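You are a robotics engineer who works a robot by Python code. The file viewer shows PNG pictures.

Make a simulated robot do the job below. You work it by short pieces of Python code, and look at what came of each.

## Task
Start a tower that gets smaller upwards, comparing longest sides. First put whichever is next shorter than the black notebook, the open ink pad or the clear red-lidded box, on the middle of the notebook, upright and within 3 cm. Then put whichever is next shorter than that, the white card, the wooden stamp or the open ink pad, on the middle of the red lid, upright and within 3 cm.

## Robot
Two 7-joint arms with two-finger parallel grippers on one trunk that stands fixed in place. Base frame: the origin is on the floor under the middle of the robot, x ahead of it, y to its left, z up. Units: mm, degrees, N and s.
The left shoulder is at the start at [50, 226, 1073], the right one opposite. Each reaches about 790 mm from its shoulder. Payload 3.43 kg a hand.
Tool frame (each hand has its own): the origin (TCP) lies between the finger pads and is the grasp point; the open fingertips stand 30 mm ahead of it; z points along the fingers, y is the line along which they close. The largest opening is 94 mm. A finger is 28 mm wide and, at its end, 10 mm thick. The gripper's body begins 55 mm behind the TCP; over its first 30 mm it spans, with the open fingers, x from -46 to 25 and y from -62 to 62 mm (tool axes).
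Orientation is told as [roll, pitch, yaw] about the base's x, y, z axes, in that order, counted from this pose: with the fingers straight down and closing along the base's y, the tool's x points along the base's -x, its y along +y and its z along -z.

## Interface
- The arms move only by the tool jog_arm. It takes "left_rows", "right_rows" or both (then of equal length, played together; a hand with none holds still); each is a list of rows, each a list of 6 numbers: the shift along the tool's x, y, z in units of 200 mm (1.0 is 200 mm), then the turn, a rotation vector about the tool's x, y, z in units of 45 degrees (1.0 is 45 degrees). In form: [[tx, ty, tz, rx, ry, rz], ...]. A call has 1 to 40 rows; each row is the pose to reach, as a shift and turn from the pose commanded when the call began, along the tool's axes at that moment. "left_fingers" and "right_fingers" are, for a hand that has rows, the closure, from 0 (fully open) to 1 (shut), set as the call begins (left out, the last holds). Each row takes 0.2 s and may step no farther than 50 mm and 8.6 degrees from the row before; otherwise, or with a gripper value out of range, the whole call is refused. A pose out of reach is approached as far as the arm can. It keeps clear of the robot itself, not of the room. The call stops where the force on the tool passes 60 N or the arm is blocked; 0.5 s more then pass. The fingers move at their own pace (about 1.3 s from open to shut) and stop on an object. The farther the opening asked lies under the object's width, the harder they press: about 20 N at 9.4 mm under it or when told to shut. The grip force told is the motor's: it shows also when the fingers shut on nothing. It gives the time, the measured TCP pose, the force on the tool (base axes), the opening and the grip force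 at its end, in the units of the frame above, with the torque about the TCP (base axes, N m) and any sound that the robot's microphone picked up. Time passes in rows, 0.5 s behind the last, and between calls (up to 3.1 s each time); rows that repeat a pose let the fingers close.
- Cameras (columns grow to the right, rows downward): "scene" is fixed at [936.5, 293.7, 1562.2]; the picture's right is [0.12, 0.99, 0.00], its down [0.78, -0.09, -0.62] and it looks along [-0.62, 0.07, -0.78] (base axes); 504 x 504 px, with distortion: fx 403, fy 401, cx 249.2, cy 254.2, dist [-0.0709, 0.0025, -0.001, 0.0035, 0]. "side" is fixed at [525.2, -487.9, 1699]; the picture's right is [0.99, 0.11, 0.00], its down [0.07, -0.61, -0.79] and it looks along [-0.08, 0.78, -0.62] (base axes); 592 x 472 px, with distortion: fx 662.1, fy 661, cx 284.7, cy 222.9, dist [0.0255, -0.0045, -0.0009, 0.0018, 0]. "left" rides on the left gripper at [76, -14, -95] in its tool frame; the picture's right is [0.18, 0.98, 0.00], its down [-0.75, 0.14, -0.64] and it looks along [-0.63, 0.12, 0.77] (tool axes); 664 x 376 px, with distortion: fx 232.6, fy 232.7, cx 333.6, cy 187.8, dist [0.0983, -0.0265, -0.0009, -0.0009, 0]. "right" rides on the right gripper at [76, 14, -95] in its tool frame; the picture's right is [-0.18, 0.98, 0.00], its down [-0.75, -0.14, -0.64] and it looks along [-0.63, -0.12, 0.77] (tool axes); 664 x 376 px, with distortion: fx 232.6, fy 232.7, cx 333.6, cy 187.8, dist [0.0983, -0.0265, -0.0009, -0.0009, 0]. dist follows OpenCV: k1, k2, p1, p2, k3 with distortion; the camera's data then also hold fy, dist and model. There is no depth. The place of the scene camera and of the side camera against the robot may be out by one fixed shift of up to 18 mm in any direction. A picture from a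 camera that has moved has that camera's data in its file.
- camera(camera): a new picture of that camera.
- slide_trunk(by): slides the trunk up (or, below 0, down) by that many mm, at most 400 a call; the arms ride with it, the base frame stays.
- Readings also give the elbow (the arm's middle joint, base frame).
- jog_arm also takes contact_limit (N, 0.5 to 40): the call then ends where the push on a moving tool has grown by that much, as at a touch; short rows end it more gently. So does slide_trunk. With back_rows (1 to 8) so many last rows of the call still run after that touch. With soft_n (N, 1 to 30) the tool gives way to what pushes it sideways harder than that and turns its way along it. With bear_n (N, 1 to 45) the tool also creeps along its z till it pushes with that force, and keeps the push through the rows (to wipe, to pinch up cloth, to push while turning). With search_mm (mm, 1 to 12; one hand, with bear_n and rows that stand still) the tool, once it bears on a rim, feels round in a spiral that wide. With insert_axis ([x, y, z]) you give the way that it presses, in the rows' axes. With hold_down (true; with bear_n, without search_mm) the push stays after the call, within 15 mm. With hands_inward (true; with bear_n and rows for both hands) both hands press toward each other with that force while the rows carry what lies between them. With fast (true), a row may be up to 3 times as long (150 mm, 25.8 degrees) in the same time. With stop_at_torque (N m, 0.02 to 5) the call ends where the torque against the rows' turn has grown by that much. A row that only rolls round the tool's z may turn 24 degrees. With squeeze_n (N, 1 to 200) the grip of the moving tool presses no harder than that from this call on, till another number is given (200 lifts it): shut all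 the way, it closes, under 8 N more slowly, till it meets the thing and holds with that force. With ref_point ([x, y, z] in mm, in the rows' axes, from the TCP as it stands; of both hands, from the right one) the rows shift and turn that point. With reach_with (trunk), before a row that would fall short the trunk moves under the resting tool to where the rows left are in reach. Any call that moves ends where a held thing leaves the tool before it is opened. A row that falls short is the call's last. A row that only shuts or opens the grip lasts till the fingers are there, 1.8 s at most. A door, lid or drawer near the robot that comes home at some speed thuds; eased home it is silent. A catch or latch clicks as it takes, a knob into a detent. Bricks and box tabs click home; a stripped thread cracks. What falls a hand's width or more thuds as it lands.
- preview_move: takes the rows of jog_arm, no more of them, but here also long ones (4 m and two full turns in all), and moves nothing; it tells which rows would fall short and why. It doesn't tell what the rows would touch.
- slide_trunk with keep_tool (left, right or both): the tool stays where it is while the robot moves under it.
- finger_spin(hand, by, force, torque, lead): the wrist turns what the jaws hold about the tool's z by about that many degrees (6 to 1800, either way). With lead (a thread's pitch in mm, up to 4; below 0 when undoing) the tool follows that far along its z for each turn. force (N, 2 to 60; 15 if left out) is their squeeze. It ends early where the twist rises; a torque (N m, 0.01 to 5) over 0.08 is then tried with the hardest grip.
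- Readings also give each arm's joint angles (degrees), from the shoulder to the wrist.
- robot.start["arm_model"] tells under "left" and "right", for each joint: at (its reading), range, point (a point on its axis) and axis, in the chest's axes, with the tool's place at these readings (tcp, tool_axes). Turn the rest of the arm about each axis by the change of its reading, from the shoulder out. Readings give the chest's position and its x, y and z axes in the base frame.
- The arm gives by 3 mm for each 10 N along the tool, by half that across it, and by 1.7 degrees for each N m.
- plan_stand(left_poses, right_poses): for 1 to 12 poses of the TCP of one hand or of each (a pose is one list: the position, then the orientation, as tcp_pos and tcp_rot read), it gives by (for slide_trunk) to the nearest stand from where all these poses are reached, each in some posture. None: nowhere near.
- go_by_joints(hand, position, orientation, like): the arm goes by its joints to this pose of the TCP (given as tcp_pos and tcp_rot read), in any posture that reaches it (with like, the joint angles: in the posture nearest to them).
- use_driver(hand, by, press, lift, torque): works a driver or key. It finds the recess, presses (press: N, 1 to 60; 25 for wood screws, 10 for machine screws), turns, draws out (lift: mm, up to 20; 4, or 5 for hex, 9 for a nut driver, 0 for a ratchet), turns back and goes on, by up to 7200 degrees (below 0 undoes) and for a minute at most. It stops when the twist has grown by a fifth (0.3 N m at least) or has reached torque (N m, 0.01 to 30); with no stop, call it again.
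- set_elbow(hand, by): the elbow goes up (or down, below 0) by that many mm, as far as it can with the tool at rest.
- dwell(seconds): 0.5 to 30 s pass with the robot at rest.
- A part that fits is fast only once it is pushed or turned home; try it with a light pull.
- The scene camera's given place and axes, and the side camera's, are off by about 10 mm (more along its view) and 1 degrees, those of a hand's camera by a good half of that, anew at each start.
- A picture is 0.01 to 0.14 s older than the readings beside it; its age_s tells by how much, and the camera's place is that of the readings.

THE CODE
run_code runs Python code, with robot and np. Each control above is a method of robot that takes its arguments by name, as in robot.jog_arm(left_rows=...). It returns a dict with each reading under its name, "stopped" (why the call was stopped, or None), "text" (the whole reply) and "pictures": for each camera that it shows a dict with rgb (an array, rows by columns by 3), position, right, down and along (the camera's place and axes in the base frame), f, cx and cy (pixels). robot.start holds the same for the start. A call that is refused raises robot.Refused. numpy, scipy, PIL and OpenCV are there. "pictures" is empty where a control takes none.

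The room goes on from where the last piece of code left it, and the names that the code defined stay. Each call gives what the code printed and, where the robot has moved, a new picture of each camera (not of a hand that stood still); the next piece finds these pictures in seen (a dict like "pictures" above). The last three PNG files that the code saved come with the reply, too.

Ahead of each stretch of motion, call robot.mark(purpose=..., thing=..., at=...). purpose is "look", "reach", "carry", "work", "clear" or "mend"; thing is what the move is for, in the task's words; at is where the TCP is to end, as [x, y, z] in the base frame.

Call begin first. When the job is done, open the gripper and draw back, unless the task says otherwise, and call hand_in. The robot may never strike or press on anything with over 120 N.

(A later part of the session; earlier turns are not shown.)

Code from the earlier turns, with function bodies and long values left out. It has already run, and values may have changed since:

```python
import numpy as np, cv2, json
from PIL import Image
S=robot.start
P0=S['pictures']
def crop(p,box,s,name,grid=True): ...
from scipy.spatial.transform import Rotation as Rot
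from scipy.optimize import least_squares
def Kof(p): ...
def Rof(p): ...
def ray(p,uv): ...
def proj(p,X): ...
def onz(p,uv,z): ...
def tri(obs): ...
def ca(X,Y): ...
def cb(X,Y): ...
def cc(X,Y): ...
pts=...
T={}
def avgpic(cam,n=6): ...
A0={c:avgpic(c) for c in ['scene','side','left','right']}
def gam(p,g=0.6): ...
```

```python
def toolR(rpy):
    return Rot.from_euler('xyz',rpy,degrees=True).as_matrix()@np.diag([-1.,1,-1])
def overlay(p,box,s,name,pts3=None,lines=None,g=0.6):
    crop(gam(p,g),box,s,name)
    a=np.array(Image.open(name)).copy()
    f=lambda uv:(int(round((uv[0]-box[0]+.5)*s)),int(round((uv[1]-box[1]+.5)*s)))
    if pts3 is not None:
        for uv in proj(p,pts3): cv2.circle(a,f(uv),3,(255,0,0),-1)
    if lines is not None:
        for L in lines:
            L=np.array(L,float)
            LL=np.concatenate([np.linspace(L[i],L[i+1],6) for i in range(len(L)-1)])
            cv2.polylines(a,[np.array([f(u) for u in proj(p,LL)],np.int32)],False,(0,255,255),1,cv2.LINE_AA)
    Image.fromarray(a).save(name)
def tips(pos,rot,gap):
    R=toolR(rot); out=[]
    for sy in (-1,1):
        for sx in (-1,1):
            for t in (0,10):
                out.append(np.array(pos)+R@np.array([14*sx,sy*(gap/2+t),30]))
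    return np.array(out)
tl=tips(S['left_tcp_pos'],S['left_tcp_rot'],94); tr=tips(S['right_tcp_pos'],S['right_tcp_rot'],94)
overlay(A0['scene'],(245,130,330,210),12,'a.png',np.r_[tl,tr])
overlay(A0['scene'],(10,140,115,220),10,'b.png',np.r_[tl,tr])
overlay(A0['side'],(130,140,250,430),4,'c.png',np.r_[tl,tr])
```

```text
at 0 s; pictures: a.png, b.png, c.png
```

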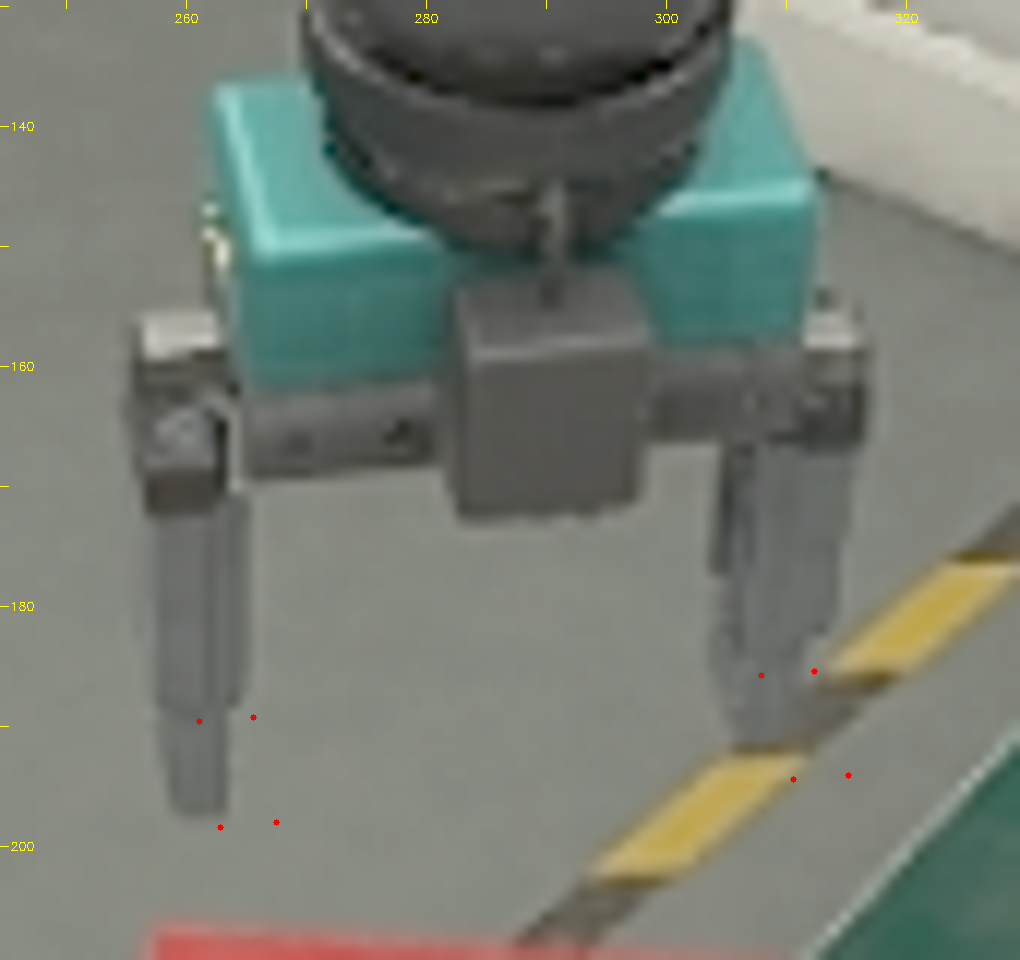

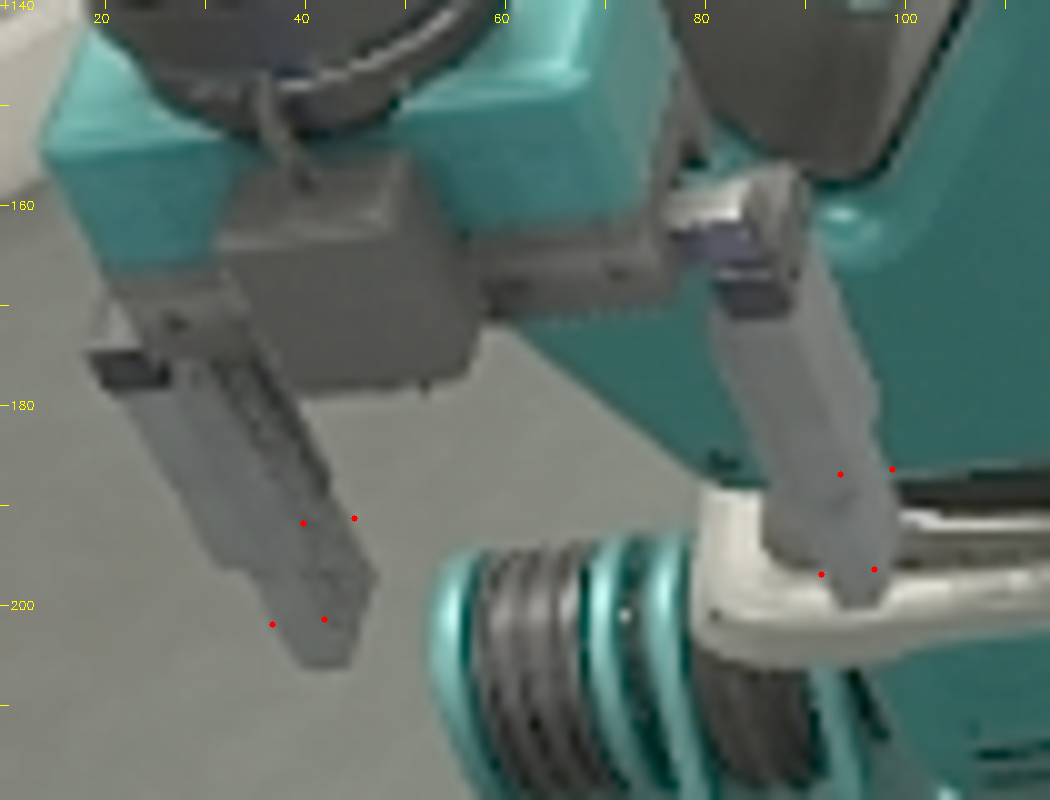

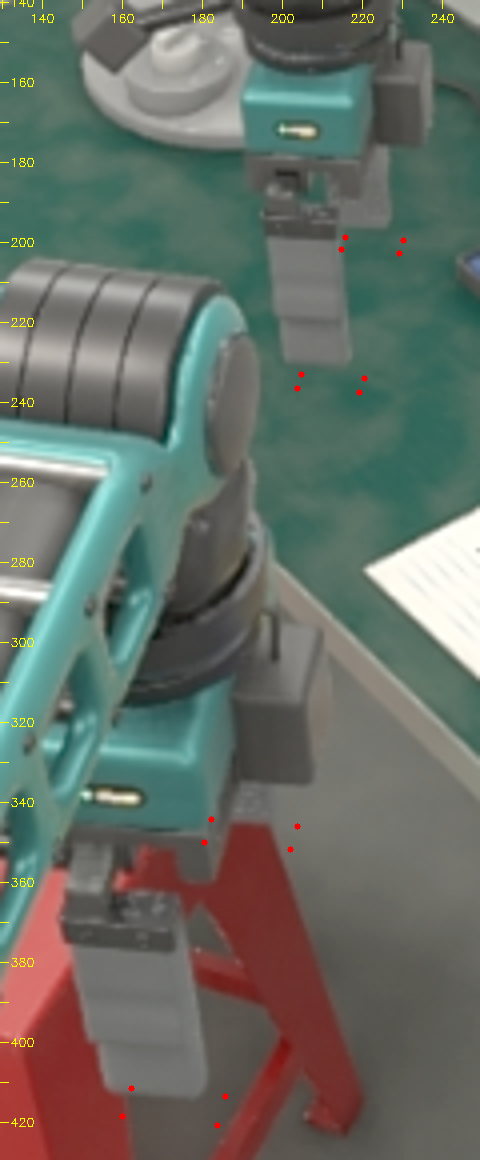

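```python
def cp(box,s): return lambda X,Y:(X/s+box[0]-.5,Y/s+box[1]-.5)
cr=cp((470,0),5); lb=cp((440,80),8); sc=cp((355,225),12); sa=cp((235,175),12); sb=cp((285,275),10); lc=cp((180,150),9)
obs={k:dict(v) for k,v in pts.items() if k.startswith('card') or k.startswith('nb')}
obs['card3']['right']=cr(793,263); obs['card4']['right']=cr(677,92)
obs['nb3']['right']=cr(928,730)
obs['nb1'].pop('left')
obs['bl1']=dict(scene=sc(393,158),side=sa(143,369),left=lb(890,200))
obs['bl2']=dict(scene=sc(647,293),side=sa(393,256),left=lb(924,483))
obs['bl3']=dict(scene=sc(450,583),left=lb(301,750))
obs['bl4']=dict(scene=sc(180,447),left=lb(218,524))
obs['ip1']=dict(scene=sc(382,133),side=sa(112,362),left=lb(938,175))
obs['ip2']=dict(scene=sc(678,283),side=sa(390,230),left=lb(970,492))
obs['ip4']=dict(scene=sc(150,443),side=sa(450,622),left=lb(187,529))
obs['ip5']=dict(scene=sc(985,460),side=sa(673,123),left=lb(971,744))
obs['ip6']=dict(scene=sc(783,797),side=sa(1022,371))
obs['sp1']=dict(scene=sc(667,602),side=sa(750,380),left=lb(490,768))
obs['sp2']=dict(scene=sc(862,549),side=sa(738,243),left=lb(728,772))
obs['lidc']=dict(side=sb(604,411),left=lc(604,657))
obs['st1']=dict(scene=ca(621,750),side=cb(938,582),right=cr(640,820),left=cc(428,636))
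obs['st2']=dict(scene=ca(676,783),side=cb(991,553),right=cr(682,860),left=cc(441,657))
fa=cp((245,130),12); fb=cp((10,140),10); fc=cp((130,140),4)
L0=np.array(S['left_tcp_pos']);R0=np.array(S['right_tcp_pos'])
anch=[('scene',L0+[14,-52,-30],fa(199,817)),('scene',L0+[14,52,-30],fa(767,748)),
('scene',R0+[14,-52,-30],fb(322,668)),('scene',R0+[14,52,-30],fb(860,608)),
('side',L0+[0,-57,-30],fc(317,364)),('side',L0+[14,47,-30],fc(392,228)),('side',R0+[0,-57,-30],fc(156,1095))]
cams=['scene','side','left','right']
def corr(p,d):
    q=dict(p);R=Rof(p); dR=Rot.from_rotvec(np.radians(d[3:6])).as_matrix()
    R2=dR@R; q['right'],q['down'],q['along']=R2
    q['position']=np.array(p['position'],float)+R.T@d[:3]
    return q
names=list(obs)
X0=np.array([tri([(P0[c],uv) for c,uv in obs[k].items()])[0] for k in names])
sig={'scene':[10,10,14,.8,.8,.8],'side':[10,10,14,.8,.8,.8],'left':[3,3,4,.5,.5,.5],'right':[3,3,4,.5,.5,.5]}
def res(v):
    C={c:corr(P0[c],v[6*i:6*i+6]) for i,c in enumerate(cams)}
    X=dict(zip(names,v[24:].reshape(-1,3)));r=[]
    for i,c in enumerate(cams): r+=list(v[6*i:6*i+6]/sig[c])
    for k in names:
        for c,uv in obs[k].items(): r+=list((proj(C[c],X[k])[0]-uv)/0.4)
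    for c,P,uv in anch: r+=list((proj(C[c],P)[0]-uv)/0.6)
    for g in (['card1','card2','card3','card4'],['nb1','nb2','nb3','nb4'],['bl1','bl2','bl3','bl4'],['ip1','ip2','ip4'],['ip5','ip6'],['sp1','sp2']):
        z=np.array([X[k][2] for k in g]); r+=list((z-z.mean())/0.3)
    return np.array(r)
sol=least_squares(res,np.r_[np.zeros(24),X0.ravel()],loss='soft_l1')
v=sol.x; print(sol.cost, np.abs(res(v)).max())
D={c:v[6*i:6*i+6] for i,c in enumerate(cams)}
with np.printoptions(precision=2): print(D)
C={c:corr(A0[c],D[c]) for c in cams}
X=dict(zip(names,v[24:].reshape(-1,3)))
cov=np.linalg.inv(sol.jac.T@sol.jac); sd=np.sqrt(np.diag(cov))[24:].reshape(-1,3)
for i,k in enumerate(names): print(k,X[k],sd[i],[np.round(proj(C[c],X[k])[0]-uv,1).tolist() for c,uv in obs[k].items()])
for c,P,uv in anch: print(c,proj(C[c],P)[0]-uv)
for a,b in [('card1','card2'),('card2','card3'),('card3','card4'),('card4','card1'),('nb1','nb2'),('nb2','nb3'),('nb3','nb4'),('nb4','nb1'),('ip1','ip2'),('ip1','ip4'),('ip1','ip5'),('ip4','ip6'),('ip5','ip6')]:
    d=X[b]-X[a];print(a,b,round(np.linalg.norm(d),1),round(np.degrees(np.arctan2(d[1],d[0])),1))
```

```text
37.84970179562771 6.012530996435288
{'scene': array([  8.32,   2.21, -19.37,   0.05,   0.31,  -1.29]), 'side': array([ 5.17,  0.64,  0.97,  0.53,  0.04, -0.11]), 'left': array([ 3.09, -0.3 , 19.46,  0.04,  0.31, -0.1 ]), 'right': array([ 1.03,  0.04, -4.31,  0.  ,  0.2 , -0.22])}
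card1 [293.1 485.6 751.1] [1.6 1.6 2.1] [[-0.2, -0.0], [0.5, 0.1], [0.1, -0.1]]
card2 [347.  539.7 751.1] [1.5 1.8 2.1] [[-0.2, -0.2], [0.2, 0.4], [0.2, 0.1]]
card3 [437.7 449.8 751.1] [1.4 1.5 2.1] [[-0.1, -0.1], [0.0, 0.2], [0.1, 0.3], [-0.0, -0.2]]
card4 [383.7 395.1 751. ] [1.4 1.4 2.1] [[-0.1, 0.3], [0.0, -0.3], [-0.1, -0.1], [0.1, 0.0]]
nb1 [369.1 617.2 759.6] [1.8 2.2 2.6] [[0.0, 0.2], [-0.1, -0.0]]
nb2 [472.1 723.5 759.6] [1.8 2.6 2.6] [[0.0, 0.4], [-0.3, -0.1]]
nb3 [620.2 576.2 759.7] [1.5 2.1 2.6] [[0.4, -0.0], [-0.0, -0.6], [-0.1, -0.1], [-0.4, -0.2]]
nb4 [514.1 471.9 759.5] [1.8 1.8 2.6] [[0.3, -0.9], [-0.4, 0.3]]
bl1 [308.3 738.9 760.6] [1.8 2.6 2.6] [[-0.4, 0.3], [-0.1, 0.1], [0.2, 0.2]]
bl2 [351.8 782.4 760.5] [1.8 2.8 2.6] [[0.0, -0.3], [-0.3, -0.2], [-0.1, 0.2]]
bl3 [422.4 712.3 760.7] [1.7 2.4 2.6] [[0.1, 0.4], [-0.0, -0.3]]
bl4 [378.4 668.9 760.6] [1.6 2.3 2.6] [[0.3, -0.1], [-0.1, -0.1]]
ip1 [302.7 739.4 763.4] [1.8 2.6 2.6] [[0.3, 0.1], [0.1, -0.5], [-0.2, -0.3]]
ip2 [351.1 788.3 763.2] [1.8 2.8 2.6] [[-0.2, -0.6], [-0.0, -0.4], [-0.0, 0.2]]
ip4 [378.7 662.  763.4] [1.6 2.3 2.6] [[0.4, -0.1], [0.1, 0.4], [-0.0, -0.2]]
ip5 [402.9 840.4 755.2] [1.8 3.1 3. ] [[0.1, -0.2], [-0.0, 0.0], [-0.1, 0.0]]
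ip6 [479.2 763.6 755.2] [1.8 2.9 3. ] [[0.0, 0.1], [-0.1, -0.0]]
sp1 [426.4 760.4 750.9] [1.7 2.7 2.8] [[-0.1, 0.1], [0.1, 0.1], [0.1, -0.0]]
sp2 [419.5 806.3 750.9] [1.8 2.9 2.8] [[-0.2, 0.1], [-0.0, -0.0], [0.1, 0.1]]
lidc [549.6 357.3 814.1] [1.3 1.6 2.2] [[0.1, -0.1], [-0.0, -0.1]]
st1 [643.6 493.8 763.1] [1.5 1.9 2.8] [[-0.2, -0.2], [0.6, 1.5], [0.7, 0.4], [0.1, -0.6]]
st2 [663.1 511.7 767.6] [1.5 2.1 2.7] [[-0.1, 0.0], [-0.3, 0.3], [-0.1, 0.1], [2.4, 0.5]]
scene [0.8 0.2]
scene [0.1 1.1]
scene [0. 0.]
scene [-0.5 -0.1]
side [0.2 0.2]
side [-0.5 -0.1]
side [-0.1 -0.3]
card1 card2 76.4 45.1
card2 card3 127.7 -44.8
card3 card4 76.9 -134.6
card4 card1 128.0 135.0
nb1 nb2 148.0 45.9
nb2 nb3 208.8 -44.9
nb3 nb4 148.7 -135.5
nb4 nb1 205.3 134.9
ip1 ip2 68.8 45.3
ip1 ip4 108.5 -45.5
ip1 ip5 142.5 45.2
ip4 ip6 143.1 45.3
ip5 ip6 108.4 -45.2
at 0 s; pictures: none, as the robot has not moved
```

```python
def fingerlines(pos,rot,gap):
    R=toolR(rot);Ls=[]
    for sy in (-1,1):
        y=sy*gap/2
        Ls.append([np.array(pos)+R@np.array(q) for q in [(14,y,-20),(14,y,30),(-14,y,30),(-14,y,-20)]])
        Ls.append([np.array(pos)+R@np.array(q) for q in [(14,y,30),(14,y+sy*10,30),(14,y+sy*10,10)]])
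    return Ls
overlay(C['left'],(130,80,500,270),3,'a.png',lines=fingerlines(S['left_tcp_pos'],S['left_tcp_rot'],94))
overlay(C['right'],(150,90,520,260),3,'b.png',lines=fingerlines(S['right_tcp_pos'],S['right_tcp_rot'],94))
```

```text
at 0 s; pictures: a.png, b.png
```

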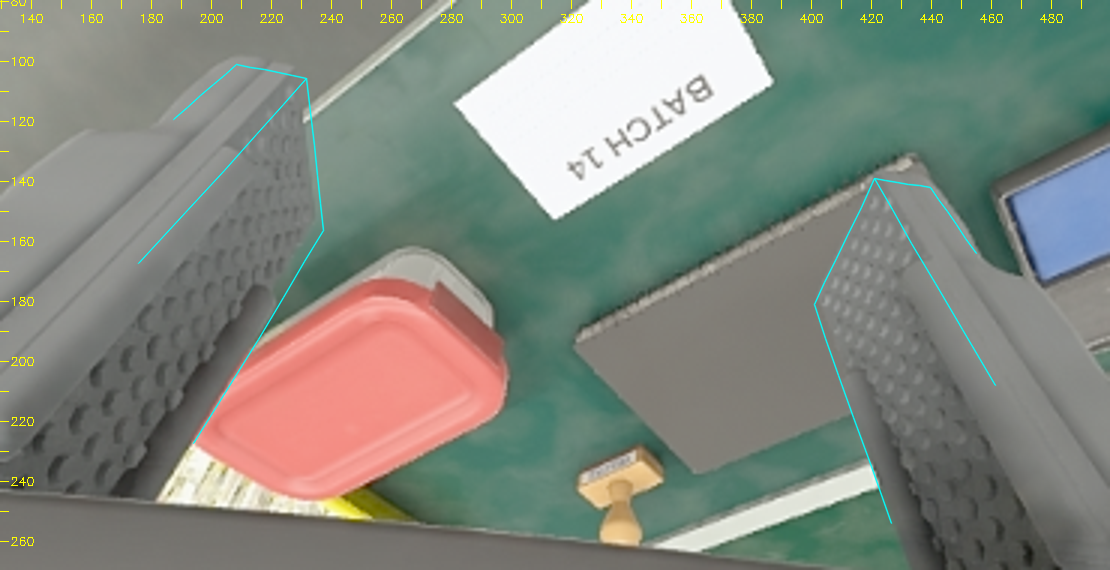

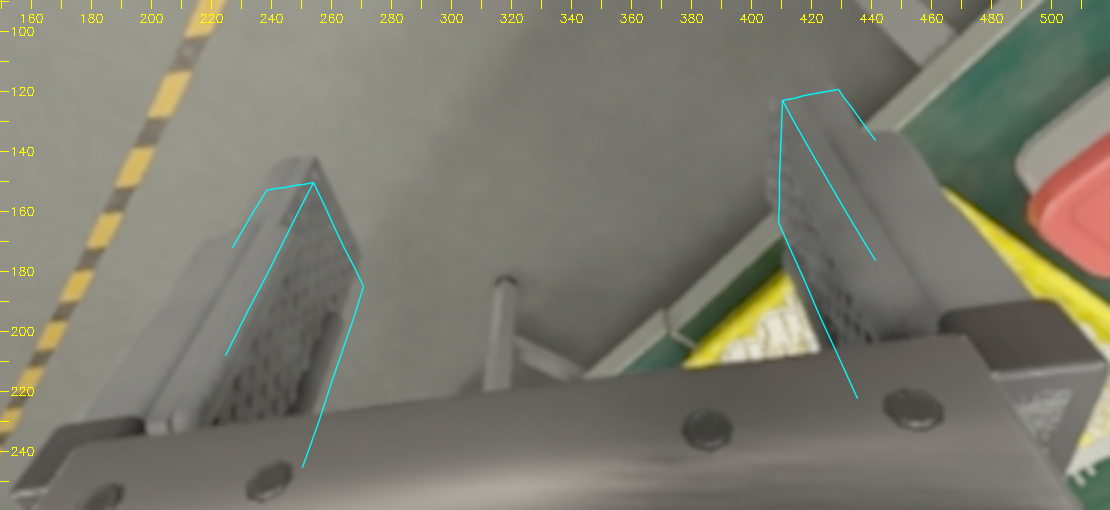

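```python
def multi(items,name):
    ims=[]
    for p,box,s in items:
        crop(gam(p,0.8),box,s,'/tmp/_t.png'); ims.append(np.array(Image.open('/tmp/_t.png')))
    H=max(i.shape[0] for i in ims)
    Image.fromarray(np.concatenate([np.pad(i,((0,H-i.shape[0]),(0,0),(0,0))) for i in ims],1)).save(name)
multi([(A0['left'],(190,90,250,170),10),(A0['left'],(390,120,450,200),10)],'a.png')
multi([(A0['right'],(225,130,285,195),10),(A0['right'],(390,105,450,180),10)],'b.png')
```

```text
at 0 s; pictures: a.png, _t.png, b.png
```

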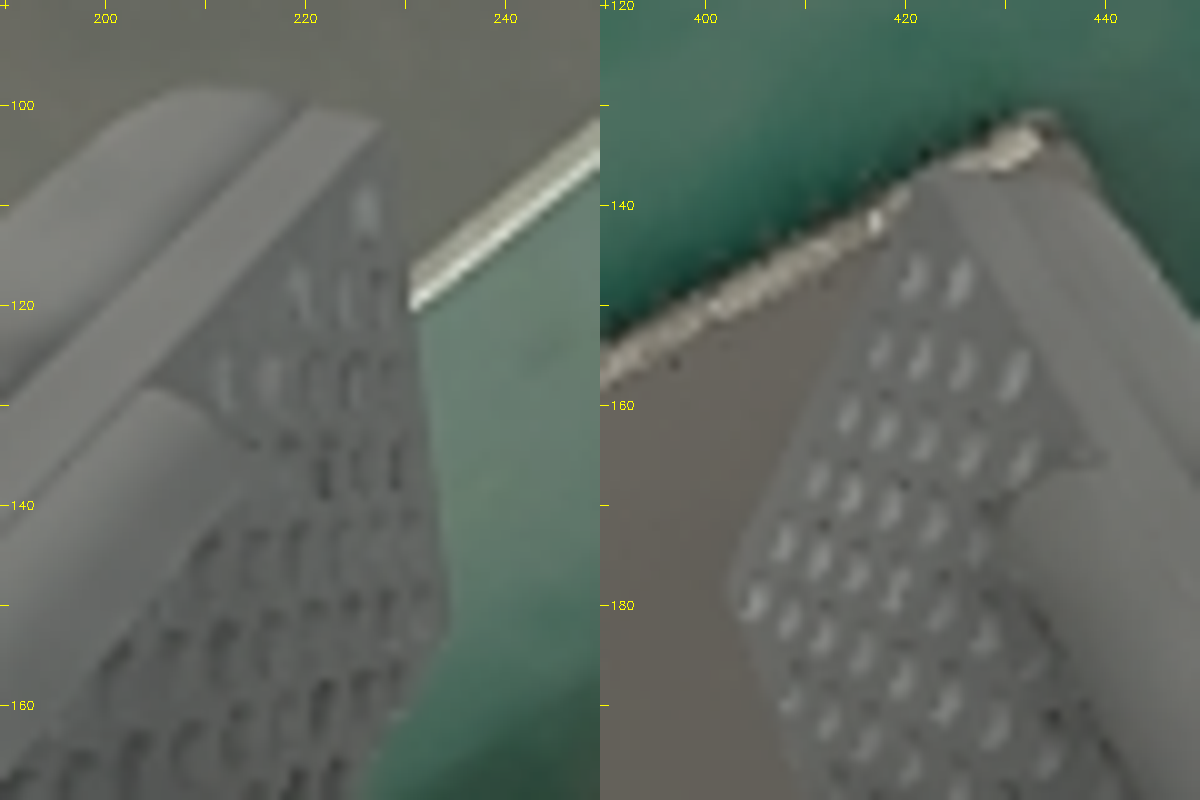

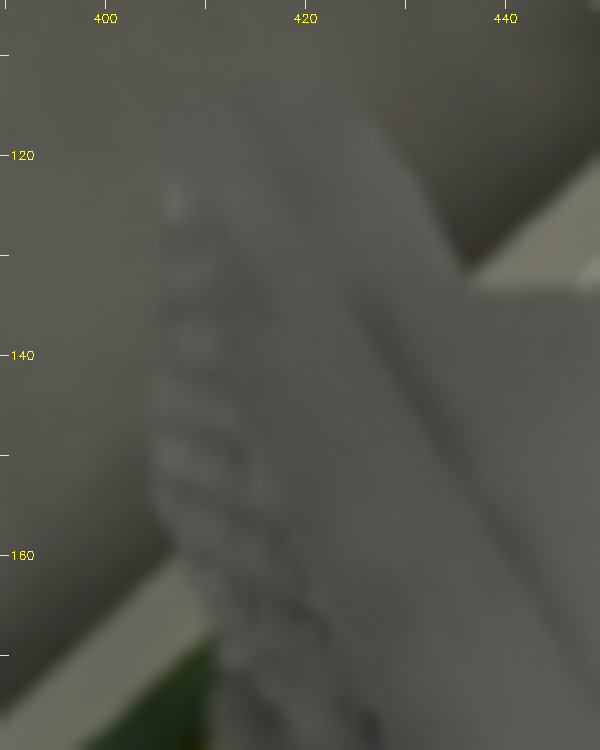

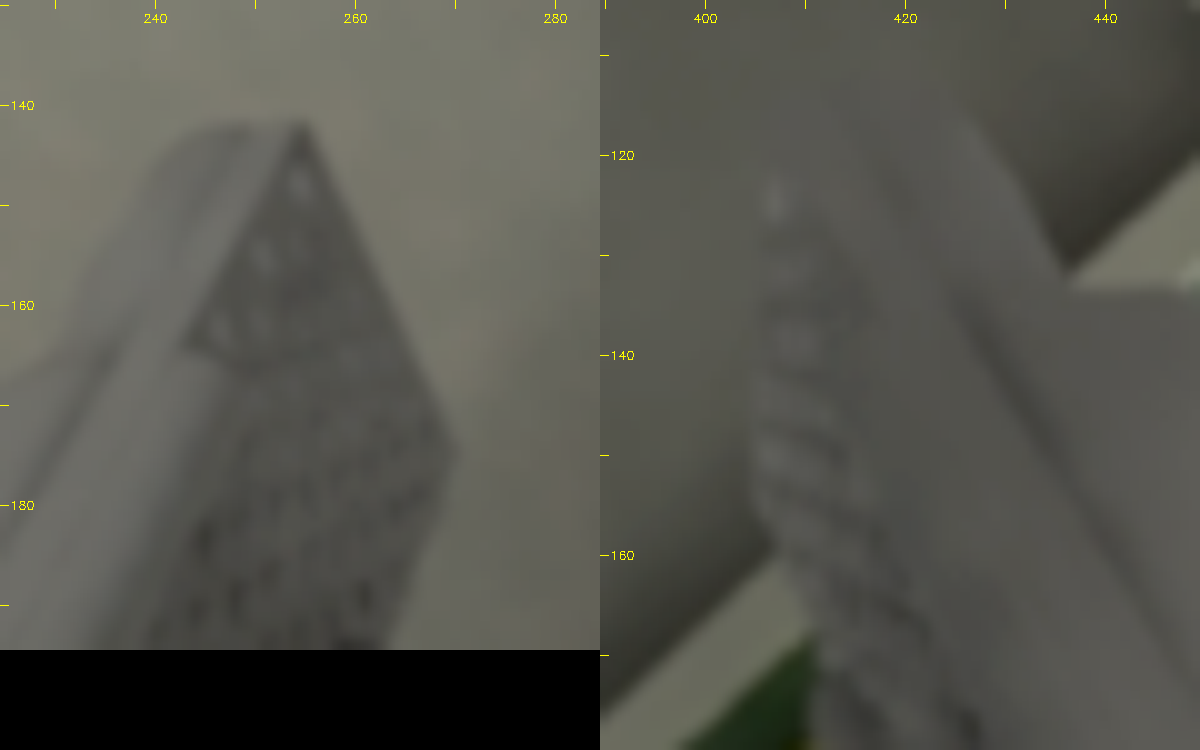

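```python
RL=toolR(S['left_tcp_rot']);RR=toolR(S['right_tcp_rot'])
anch+=[('left',L0+RL@[14,-47,30],(228.0,101.6)),('left',L0+RL@[-14,-47,30],(234.7,152.3)),
('left',L0+RL@[14,47,30],(421.5,136.6)),('left',L0+RL@[-14,47,30],(401.7,178.2)),
('right',R0+RR@[14,-47,30],(255.0,141.2)),('right',R0+RR@[-14,-47,30],(270.8,175)),('right',R0+RR@[-14,47,30],(404.7,154.7))]
sig={'scene':[10,10,18,.8,.8,.8],'side':[10,10,18,.8,.8,.8],'left':[4,4,10,.5,.5,.5],'right':[4,4,10,.5,.5,.5]}
for k in ('st1','st2'): obs.pop(k)
names=list(obs)
sol=least_squares(res,np.r_[v[:24],np.array([X[k] for k in names]).ravel()],loss='soft_l1')
v=sol.x; print(sol.cost, np.abs(res(v)).max())
D={c:v[6*i:6*i+6] for i,c in enumerate(cams)}
with np.printoptions(precision=2): print(D)
C={c:corr(A0[c],D[c]) for c in cams}
X=dict(zip(names,v[24:].reshape(-1,3)))
cov=np.linalg.inv(sol.jac.T@sol.jac); sd=np.sqrt(np.diag(cov))[24:].reshape(-1,3)
for i,k in enumerate(names): print(k,X[k],sd[i])
for c,P,uv in anch: print(c,proj(C[c],P)[0]-uv)
from skimage import measure
```

```text
26.835037088332555 2.5119664646072692
{'scene': array([ 11.27,  -1.13, -21.86,   0.32,   0.42,  -1.24]), 'side': array([-1.15,  1.52,  3.61,  0.46, -0.28,  0.23]), 'left': array([ 3.36,  0.66, 21.4 ,  0.14,  0.26, -0.18]), 'right': array([ 3.49,  6.6 , -9.65,  0.  ,  0.61,  0.26])}
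card1 [295.3 486.6 751.3] [1.  0.9 1.2]
card2 [349.2 540.6 751.3] [1.  1.  1.3]
card3 [439.5 451.  751.3] [1.1 1.  1.2]
card4 [385.4 396.3 751.2] [1.  0.9 1.2]
nb1 [371.1 618.  760. ] [1.4 1.6 1.9]
nb2 [473.8 724.9 760. ] [1.6 1.9 1.9]
nb3 [622.  577.2 760. ] [1.3 1.5 1.9]
nb4 [515.8 473.  759.9] [1.8 1.3 1.9]
bl1 [310.6 739.3 761.2] [1.2 1.9 1.9]
bl2 [354.  782.8 761.1] [1.3 2.1 1.9]
bl3 [424.5 712.9 761.3] [1.4 1.7 1.9]
bl4 [380.5 669.5 761.2] [1.2 1.5 1.9]
ip1 [305.  739.7 764. ] [1.3 1.9 1.9]
ip2 [353.3 788.6 763.9] [1.3 2.2 1.9]
ip4 [380.8 662.6 764.1] [1.2 1.5 1.9]
ip5 [405.  840.7 756.1] [1.4 2.4 2.2]
ip6 [481.1 764.6 756.1] [1.4 2.1 2.2]
sp1 [428.5 760.9 751.8] [1.3 2.  2.1]
sp2 [421.6 806.7 751.7] [1.4 2.2 2.1]
lidc [550.6 358.7 814.7] [1.2 1.2 1.5]
scene [ 0.3 -0.1]
scene [-0.4  0.9]
scene [ 0.1 -0.1]
scene [-0.7 -0.1]
side [-0.1  0. ]
side [-0.8 -0.2]
side [ 0. -0.]
left [ 0.4 -0.3]
left [0.1 1.2]
left [ 0.  -0.9]
left [-0.7  0.6]
right [-0.1 -0.5]
right [0.2 0.3]
right [0.  0.2]
Traceback (most recent call last):
  File "code8", line 18, in <module>
    from skimage import measure
ModuleNotFoundError: No module named 'skimage'
at 0 s; pictures: none, as the robot has not moved
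```

```python
from scipy.spatial import ConvexHull
from scipy import ndimage as ndi
def redcontour(p,seed,s=4):
    a=p['rgb'].astype(np.float32)
    m=a[...,0]-a[...,1]
    m=cv2.resize(m,None,fx=s,fy=s,interpolation=cv2.INTER_CUBIC)
    th=0.40*m[int(seed[1]*s),int(seed[0]*s)]
    lab,_=ndi.label(m>th); M=ndi.binary_fill_holes(lab==lab[int(seed[1]*s),int(seed[0]*s)]).astype(np.uint8)
    c=max(cv2.findContours(M,cv2.RETR_EXTERNAL,cv2.CHAIN_APPROX_NONE)[0],key=len)[:,0,:]
    return (c[::5]+.5)/s-.5
def rrect(c,yaw,L,W,r,z,n=8):
    out=[]
    for i,(sx,sy) in enumerate([(1,1),(-1,1),(-1,-1),(1,-1)]):
        for t in np.linspace(0,np.pi/2,n)+i*np.pi/2:
            out.append([sx*(L/2-r)+r*np.cos(t),sy*(W/2-r)+r*np.sin(t)])
    a=np.radians(yaw);R=np.array([[np.cos(a),-np.sin(a)],[np.sin(a),np.cos(a)]])
    o=np.array(out)@R.T+c[:2]; return np.c_[o,np.full(len(o),z)]
def hulld(uv,q):
    h=ConvexHull(uv); return (q@h.equations[:,:2].T+h.equations[:,2]).max(1)
def lidpts(w):
    cx,cy,yaw,L,W,r,zt,h=w
    return np.r_[rrect([cx,cy],yaw,L-4,W-4,r-2,zt),rrect([cx,cy],yaw,L,W,r,zt-2.5),rrect([cx,cy],yaw,L,W,r,zt-h)]
cont={c:redcontour(C[c],proj(C[c],X['lidc'])[0]) for c in cams}
cont['left']=cont['left'][cont['left'][:,0]>215]
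def rl(w): return np.concatenate([hulld(proj(C[c],lidpts(w)),cont[c]) for c in cams])
s2=least_squares(rl,[550,358,-45,160,90,22,817,12],loss='cauchy',f_scale=0.4)
W0=s2.x; print(W0, np.median(np.abs(rl(W0))))
def lidlines(w):
    cx,cy,yaw,L,W,r,zt,h=w
    Ls=[rrect([cx,cy],yaw,L,W,r,z) for z in (zt-2.5,zt-h)]
    return [np.r_[l,l[:1]] for l in Ls]
overlay(C['scene'],(210,280,300,370),10,'a.png',lines=lidlines(W0))
overlay(C['side'],(285,275,395,375),9,'b.png',lines=lidlines(W0))
overlay(C['right'],(480,70,640,190),7,'c.png',lines=lidlines(W0))
```

```text
[536.1 355.9 -44.7 168.7  96.6  29.8 818.1  17.3] 0.18339181954240757
at 0 s; pictures: a.png, b.png, c.png
```

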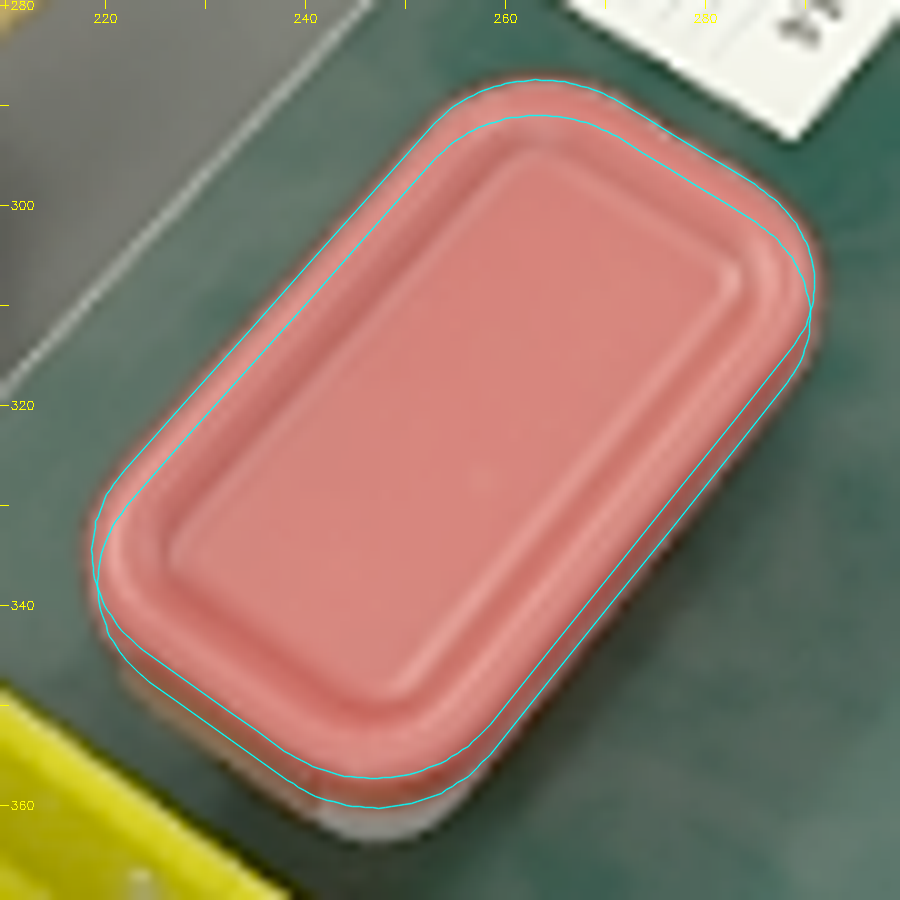

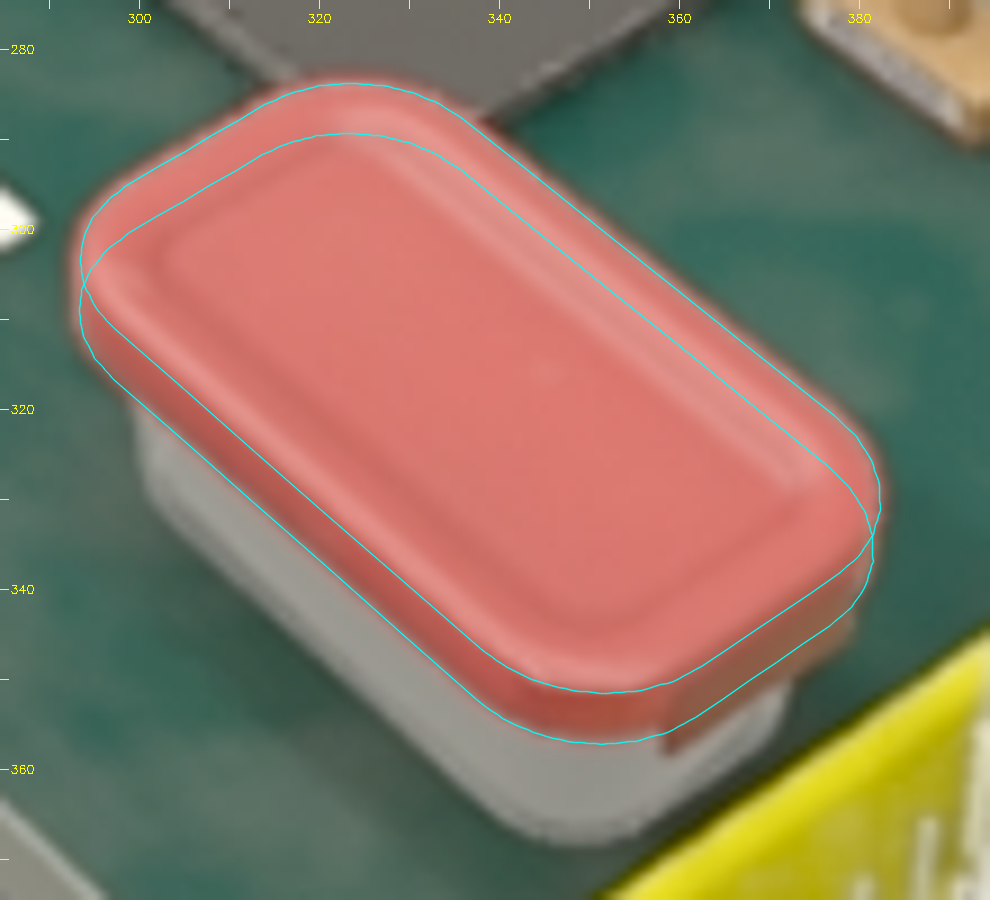

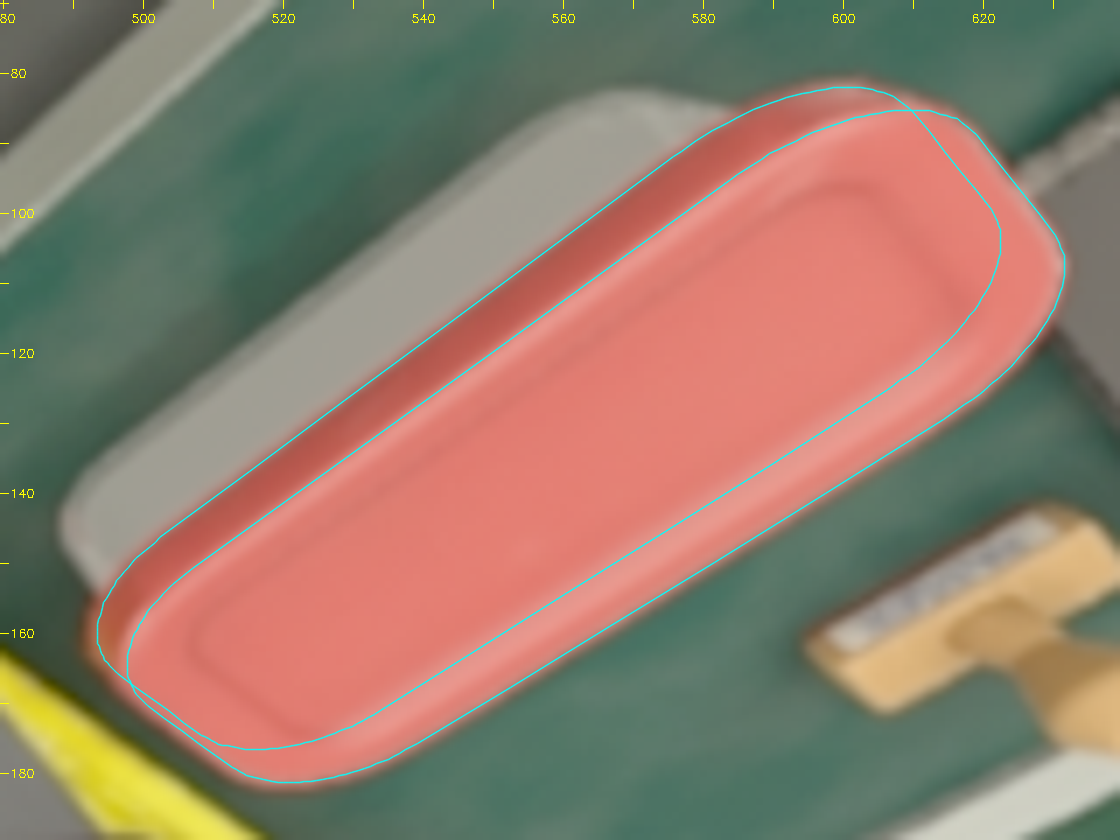

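```python
bo={'side':[sb(*q) for q in [(148,450),(153,500),(162,550),(200,600),(300,688),(400,777),(500,866),(560,915),(650,941),(720,922),(800,865),(850,825),(872,785),(878,765)]],
'right':[cr(*q) for q in [(575,428),(495,413),(450,425),(400,460),(300,535),(200,612),(120,675),(93,720),(105,755),(115,768)]],
'left':[lc(*q) for q in [(790,108),(720,135),(600,212),(500,277),(400,342),(335,385),(880,145),(950,208),(1000,255),(1027,300),(1030,345)]],
'scene':[ca(*q) for q in [(215,719),(245,712),(265,690),(187,708)]]}
ZT=751.0
def bodypts(b):
    Lb,Wb,rb,t,zb=b
    return np.r_[rrect(W0[:2],W0[2],Lb,Wb,rb,zb),rrect(W0[:2],W0[2],Lb+2*t,Wb+2*t,rb+t,803)]
def rb_(b): return np.concatenate([hulld(proj(C[c],bodypts(b)),np.array(bo[c])) for c in bo])
s3=least_squares(rb_,[145,75,20,4,753]); B0=s3.x; print(B0,rb_(B0))
def bodylines(b):
    p=bodypts(b);n=len(p)//2
    return [np.r_[p[:n],p[:1]],np.r_[p[n:],p[n:n+1]]]
overlay(C['side'],(285,275,395,375),9,'a.png',lines=bodylines(B0))
overlay(C['left'],(180,150,310,255),8,'b.png',lines=bodylines(B0))
# tab corner, fan, tray, socket
print('tab',onz(C['left'],lc(866,212),797),onz(C['left'],lc(1060,392),797))
print('fan base',onz(C['scene'],(437,188),760),onz(C['scene'],(402,180),755),onz(C['scene'],(440,211),755),onz(C['scene'],(473,192),755))
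print('fan cage',tri([(C['scene'],(452,103)),(C['side'],(170,62))]))
print('fan top',tri([(C['scene'],(466,55)),(C['side'],(158,13))]))
print('socket',tri([(C['scene'],(470,200)),(C['side'],(264,119))]))
print('bench edge',onz(C['scene'],(384,134),751),onz(C['scene'],(205,325),751))
print('tray corner',tri([(C['scene'],(193,341)),(C['side'],(340,390))]))
crop(A0['scene'],(370,40,504,270),4,'c.png')
```

```text
[141.4  70.3  19.1   8.  750.4] [-0.5 -0.   0.   0.3  0.1  0.  -0.  -0.4 -0.6  0.2  0.  -0.1  0.3  0.1 -0.6 -0.  -0.1 -0.   0.6  0.8  0.8  0.6  1.1  0.6 -0.4 -0.7 -0.5 -0.5 -0.5
  0.1 -0.7 -0.3 -0.2 -0.   0.  -0.   0.6  0.8 -0.3]
tab [454.8 399.  797. ] [488.  432.8 797. ]
fan base [142.9 955.  760. ] [ 89.1 867.1 755. ] [230.4 927.3 755. ] [ 169.3 1060.   755. ]
fan cage (array([ 114.2,  912.9, 1029.3]), [0.7, 0.7])
fan top (array([  99.6,  910.9, 1145.5]), [0.1, 0.1])
socket (array([332.2, 906.2, 899.1]), [0.8, 0.8])
bench edge [-150.2  895.2  751. ] [497.1 243.1 751. ]
tray corner (array([549.4, 217.1, 782.3]), [0.5, 0.5])
at 0 s; pictures: a.png, b.png, c.png
```

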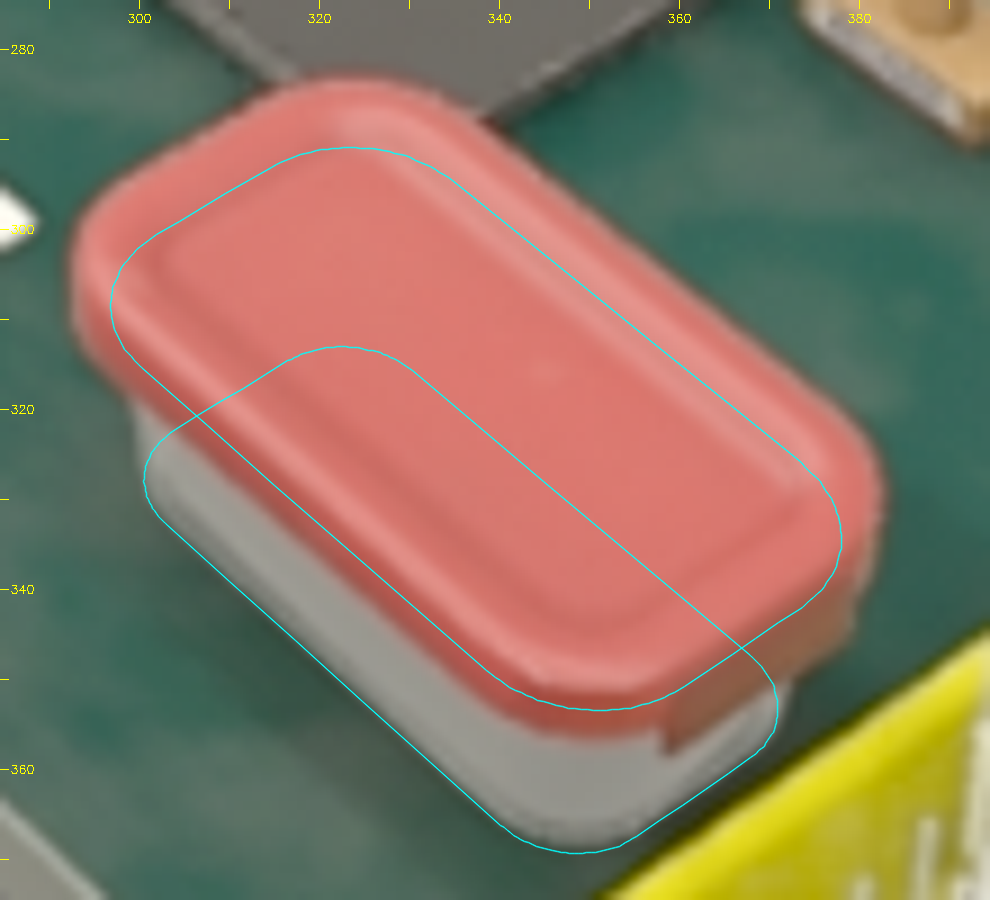

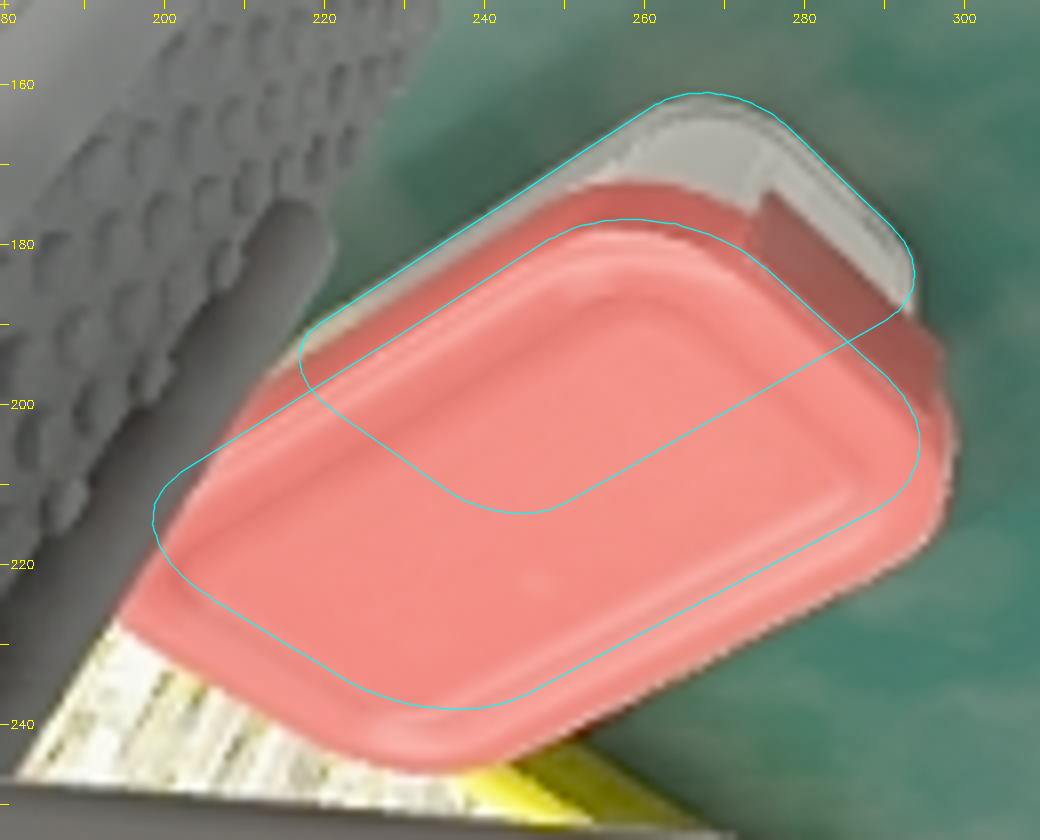

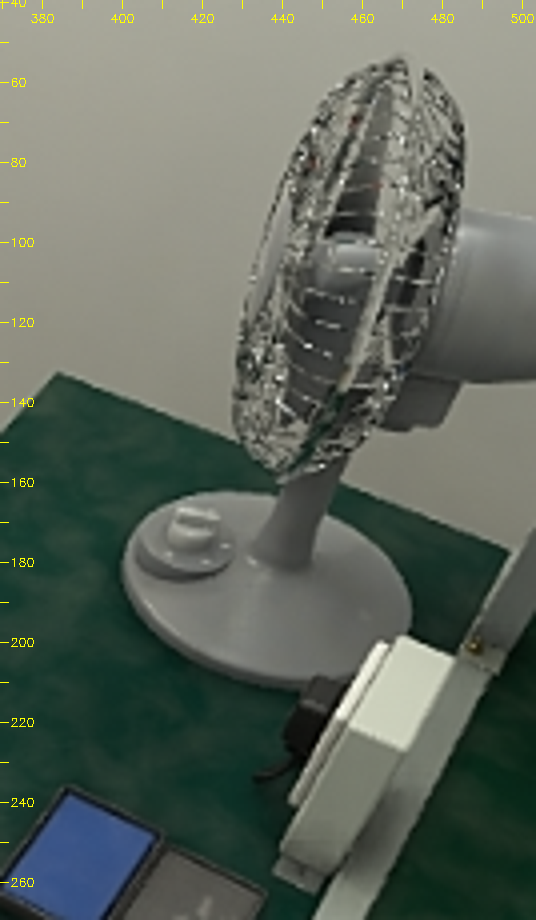

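```python
def onplane(p,uv,P,n):
    o,d=ray(p,uv);n=np.array(n,float); return o+d*((np.array(P)-o)@n)/(d@n)
for q in [(465,352),(648,340),(458,520),(640,505)]:
    print(RL.T@(onplane(C['scene'],fa(*q),L0+[46,0,0],[1,0,0])-L0))
def boxlines(pos,R,lo,hi):
    c=lambda i,j,k:np.array(pos)+R@np.array([(lo,hi)[i][0],(lo,hi)[j][1],(lo,hi)[k][2]])
    return [[c(0,0,k),c(1,0,k),c(1,1,k),c(0,1,k),c(0,0,k)] for k in (0,1)]+[[c(i,j,0),c(i,j,1)] for i in (0,1) for j in (0,1)]
def circ(pos,R,r,z): return [np.array(pos)+R@np.array([r*np.cos(t),r*np.sin(t),z]) for t in np.linspace(0,2*np.pi,25)]
def hl(pos,R): return boxlines(pos,R,(-46,-16,-108),(-25,16,-62))+[circ(pos,R,38,-125),circ(pos,R,38,-145)]+fingerlines(pos,[0,0,0],94)
overlay(C['side'],(150,70,260,240),6,'a.png',lines=hl(L0,RL))
overlay(C['side'],(100,195,230,425),5,'b.png',lines=hl(R0,RR))
overlay(C['scene'],(245,70,330,210),8,'c.png',lines=hl(L0,RL))
```

```text
[-46.1 -15.2 -97.2]
[-46.2  14.4 -96.1]
[-46.1 -14.8 -62.5]
[-46.1  15.6 -61.8]
at 0 s; pictures: a.png, b.png, c.png
```

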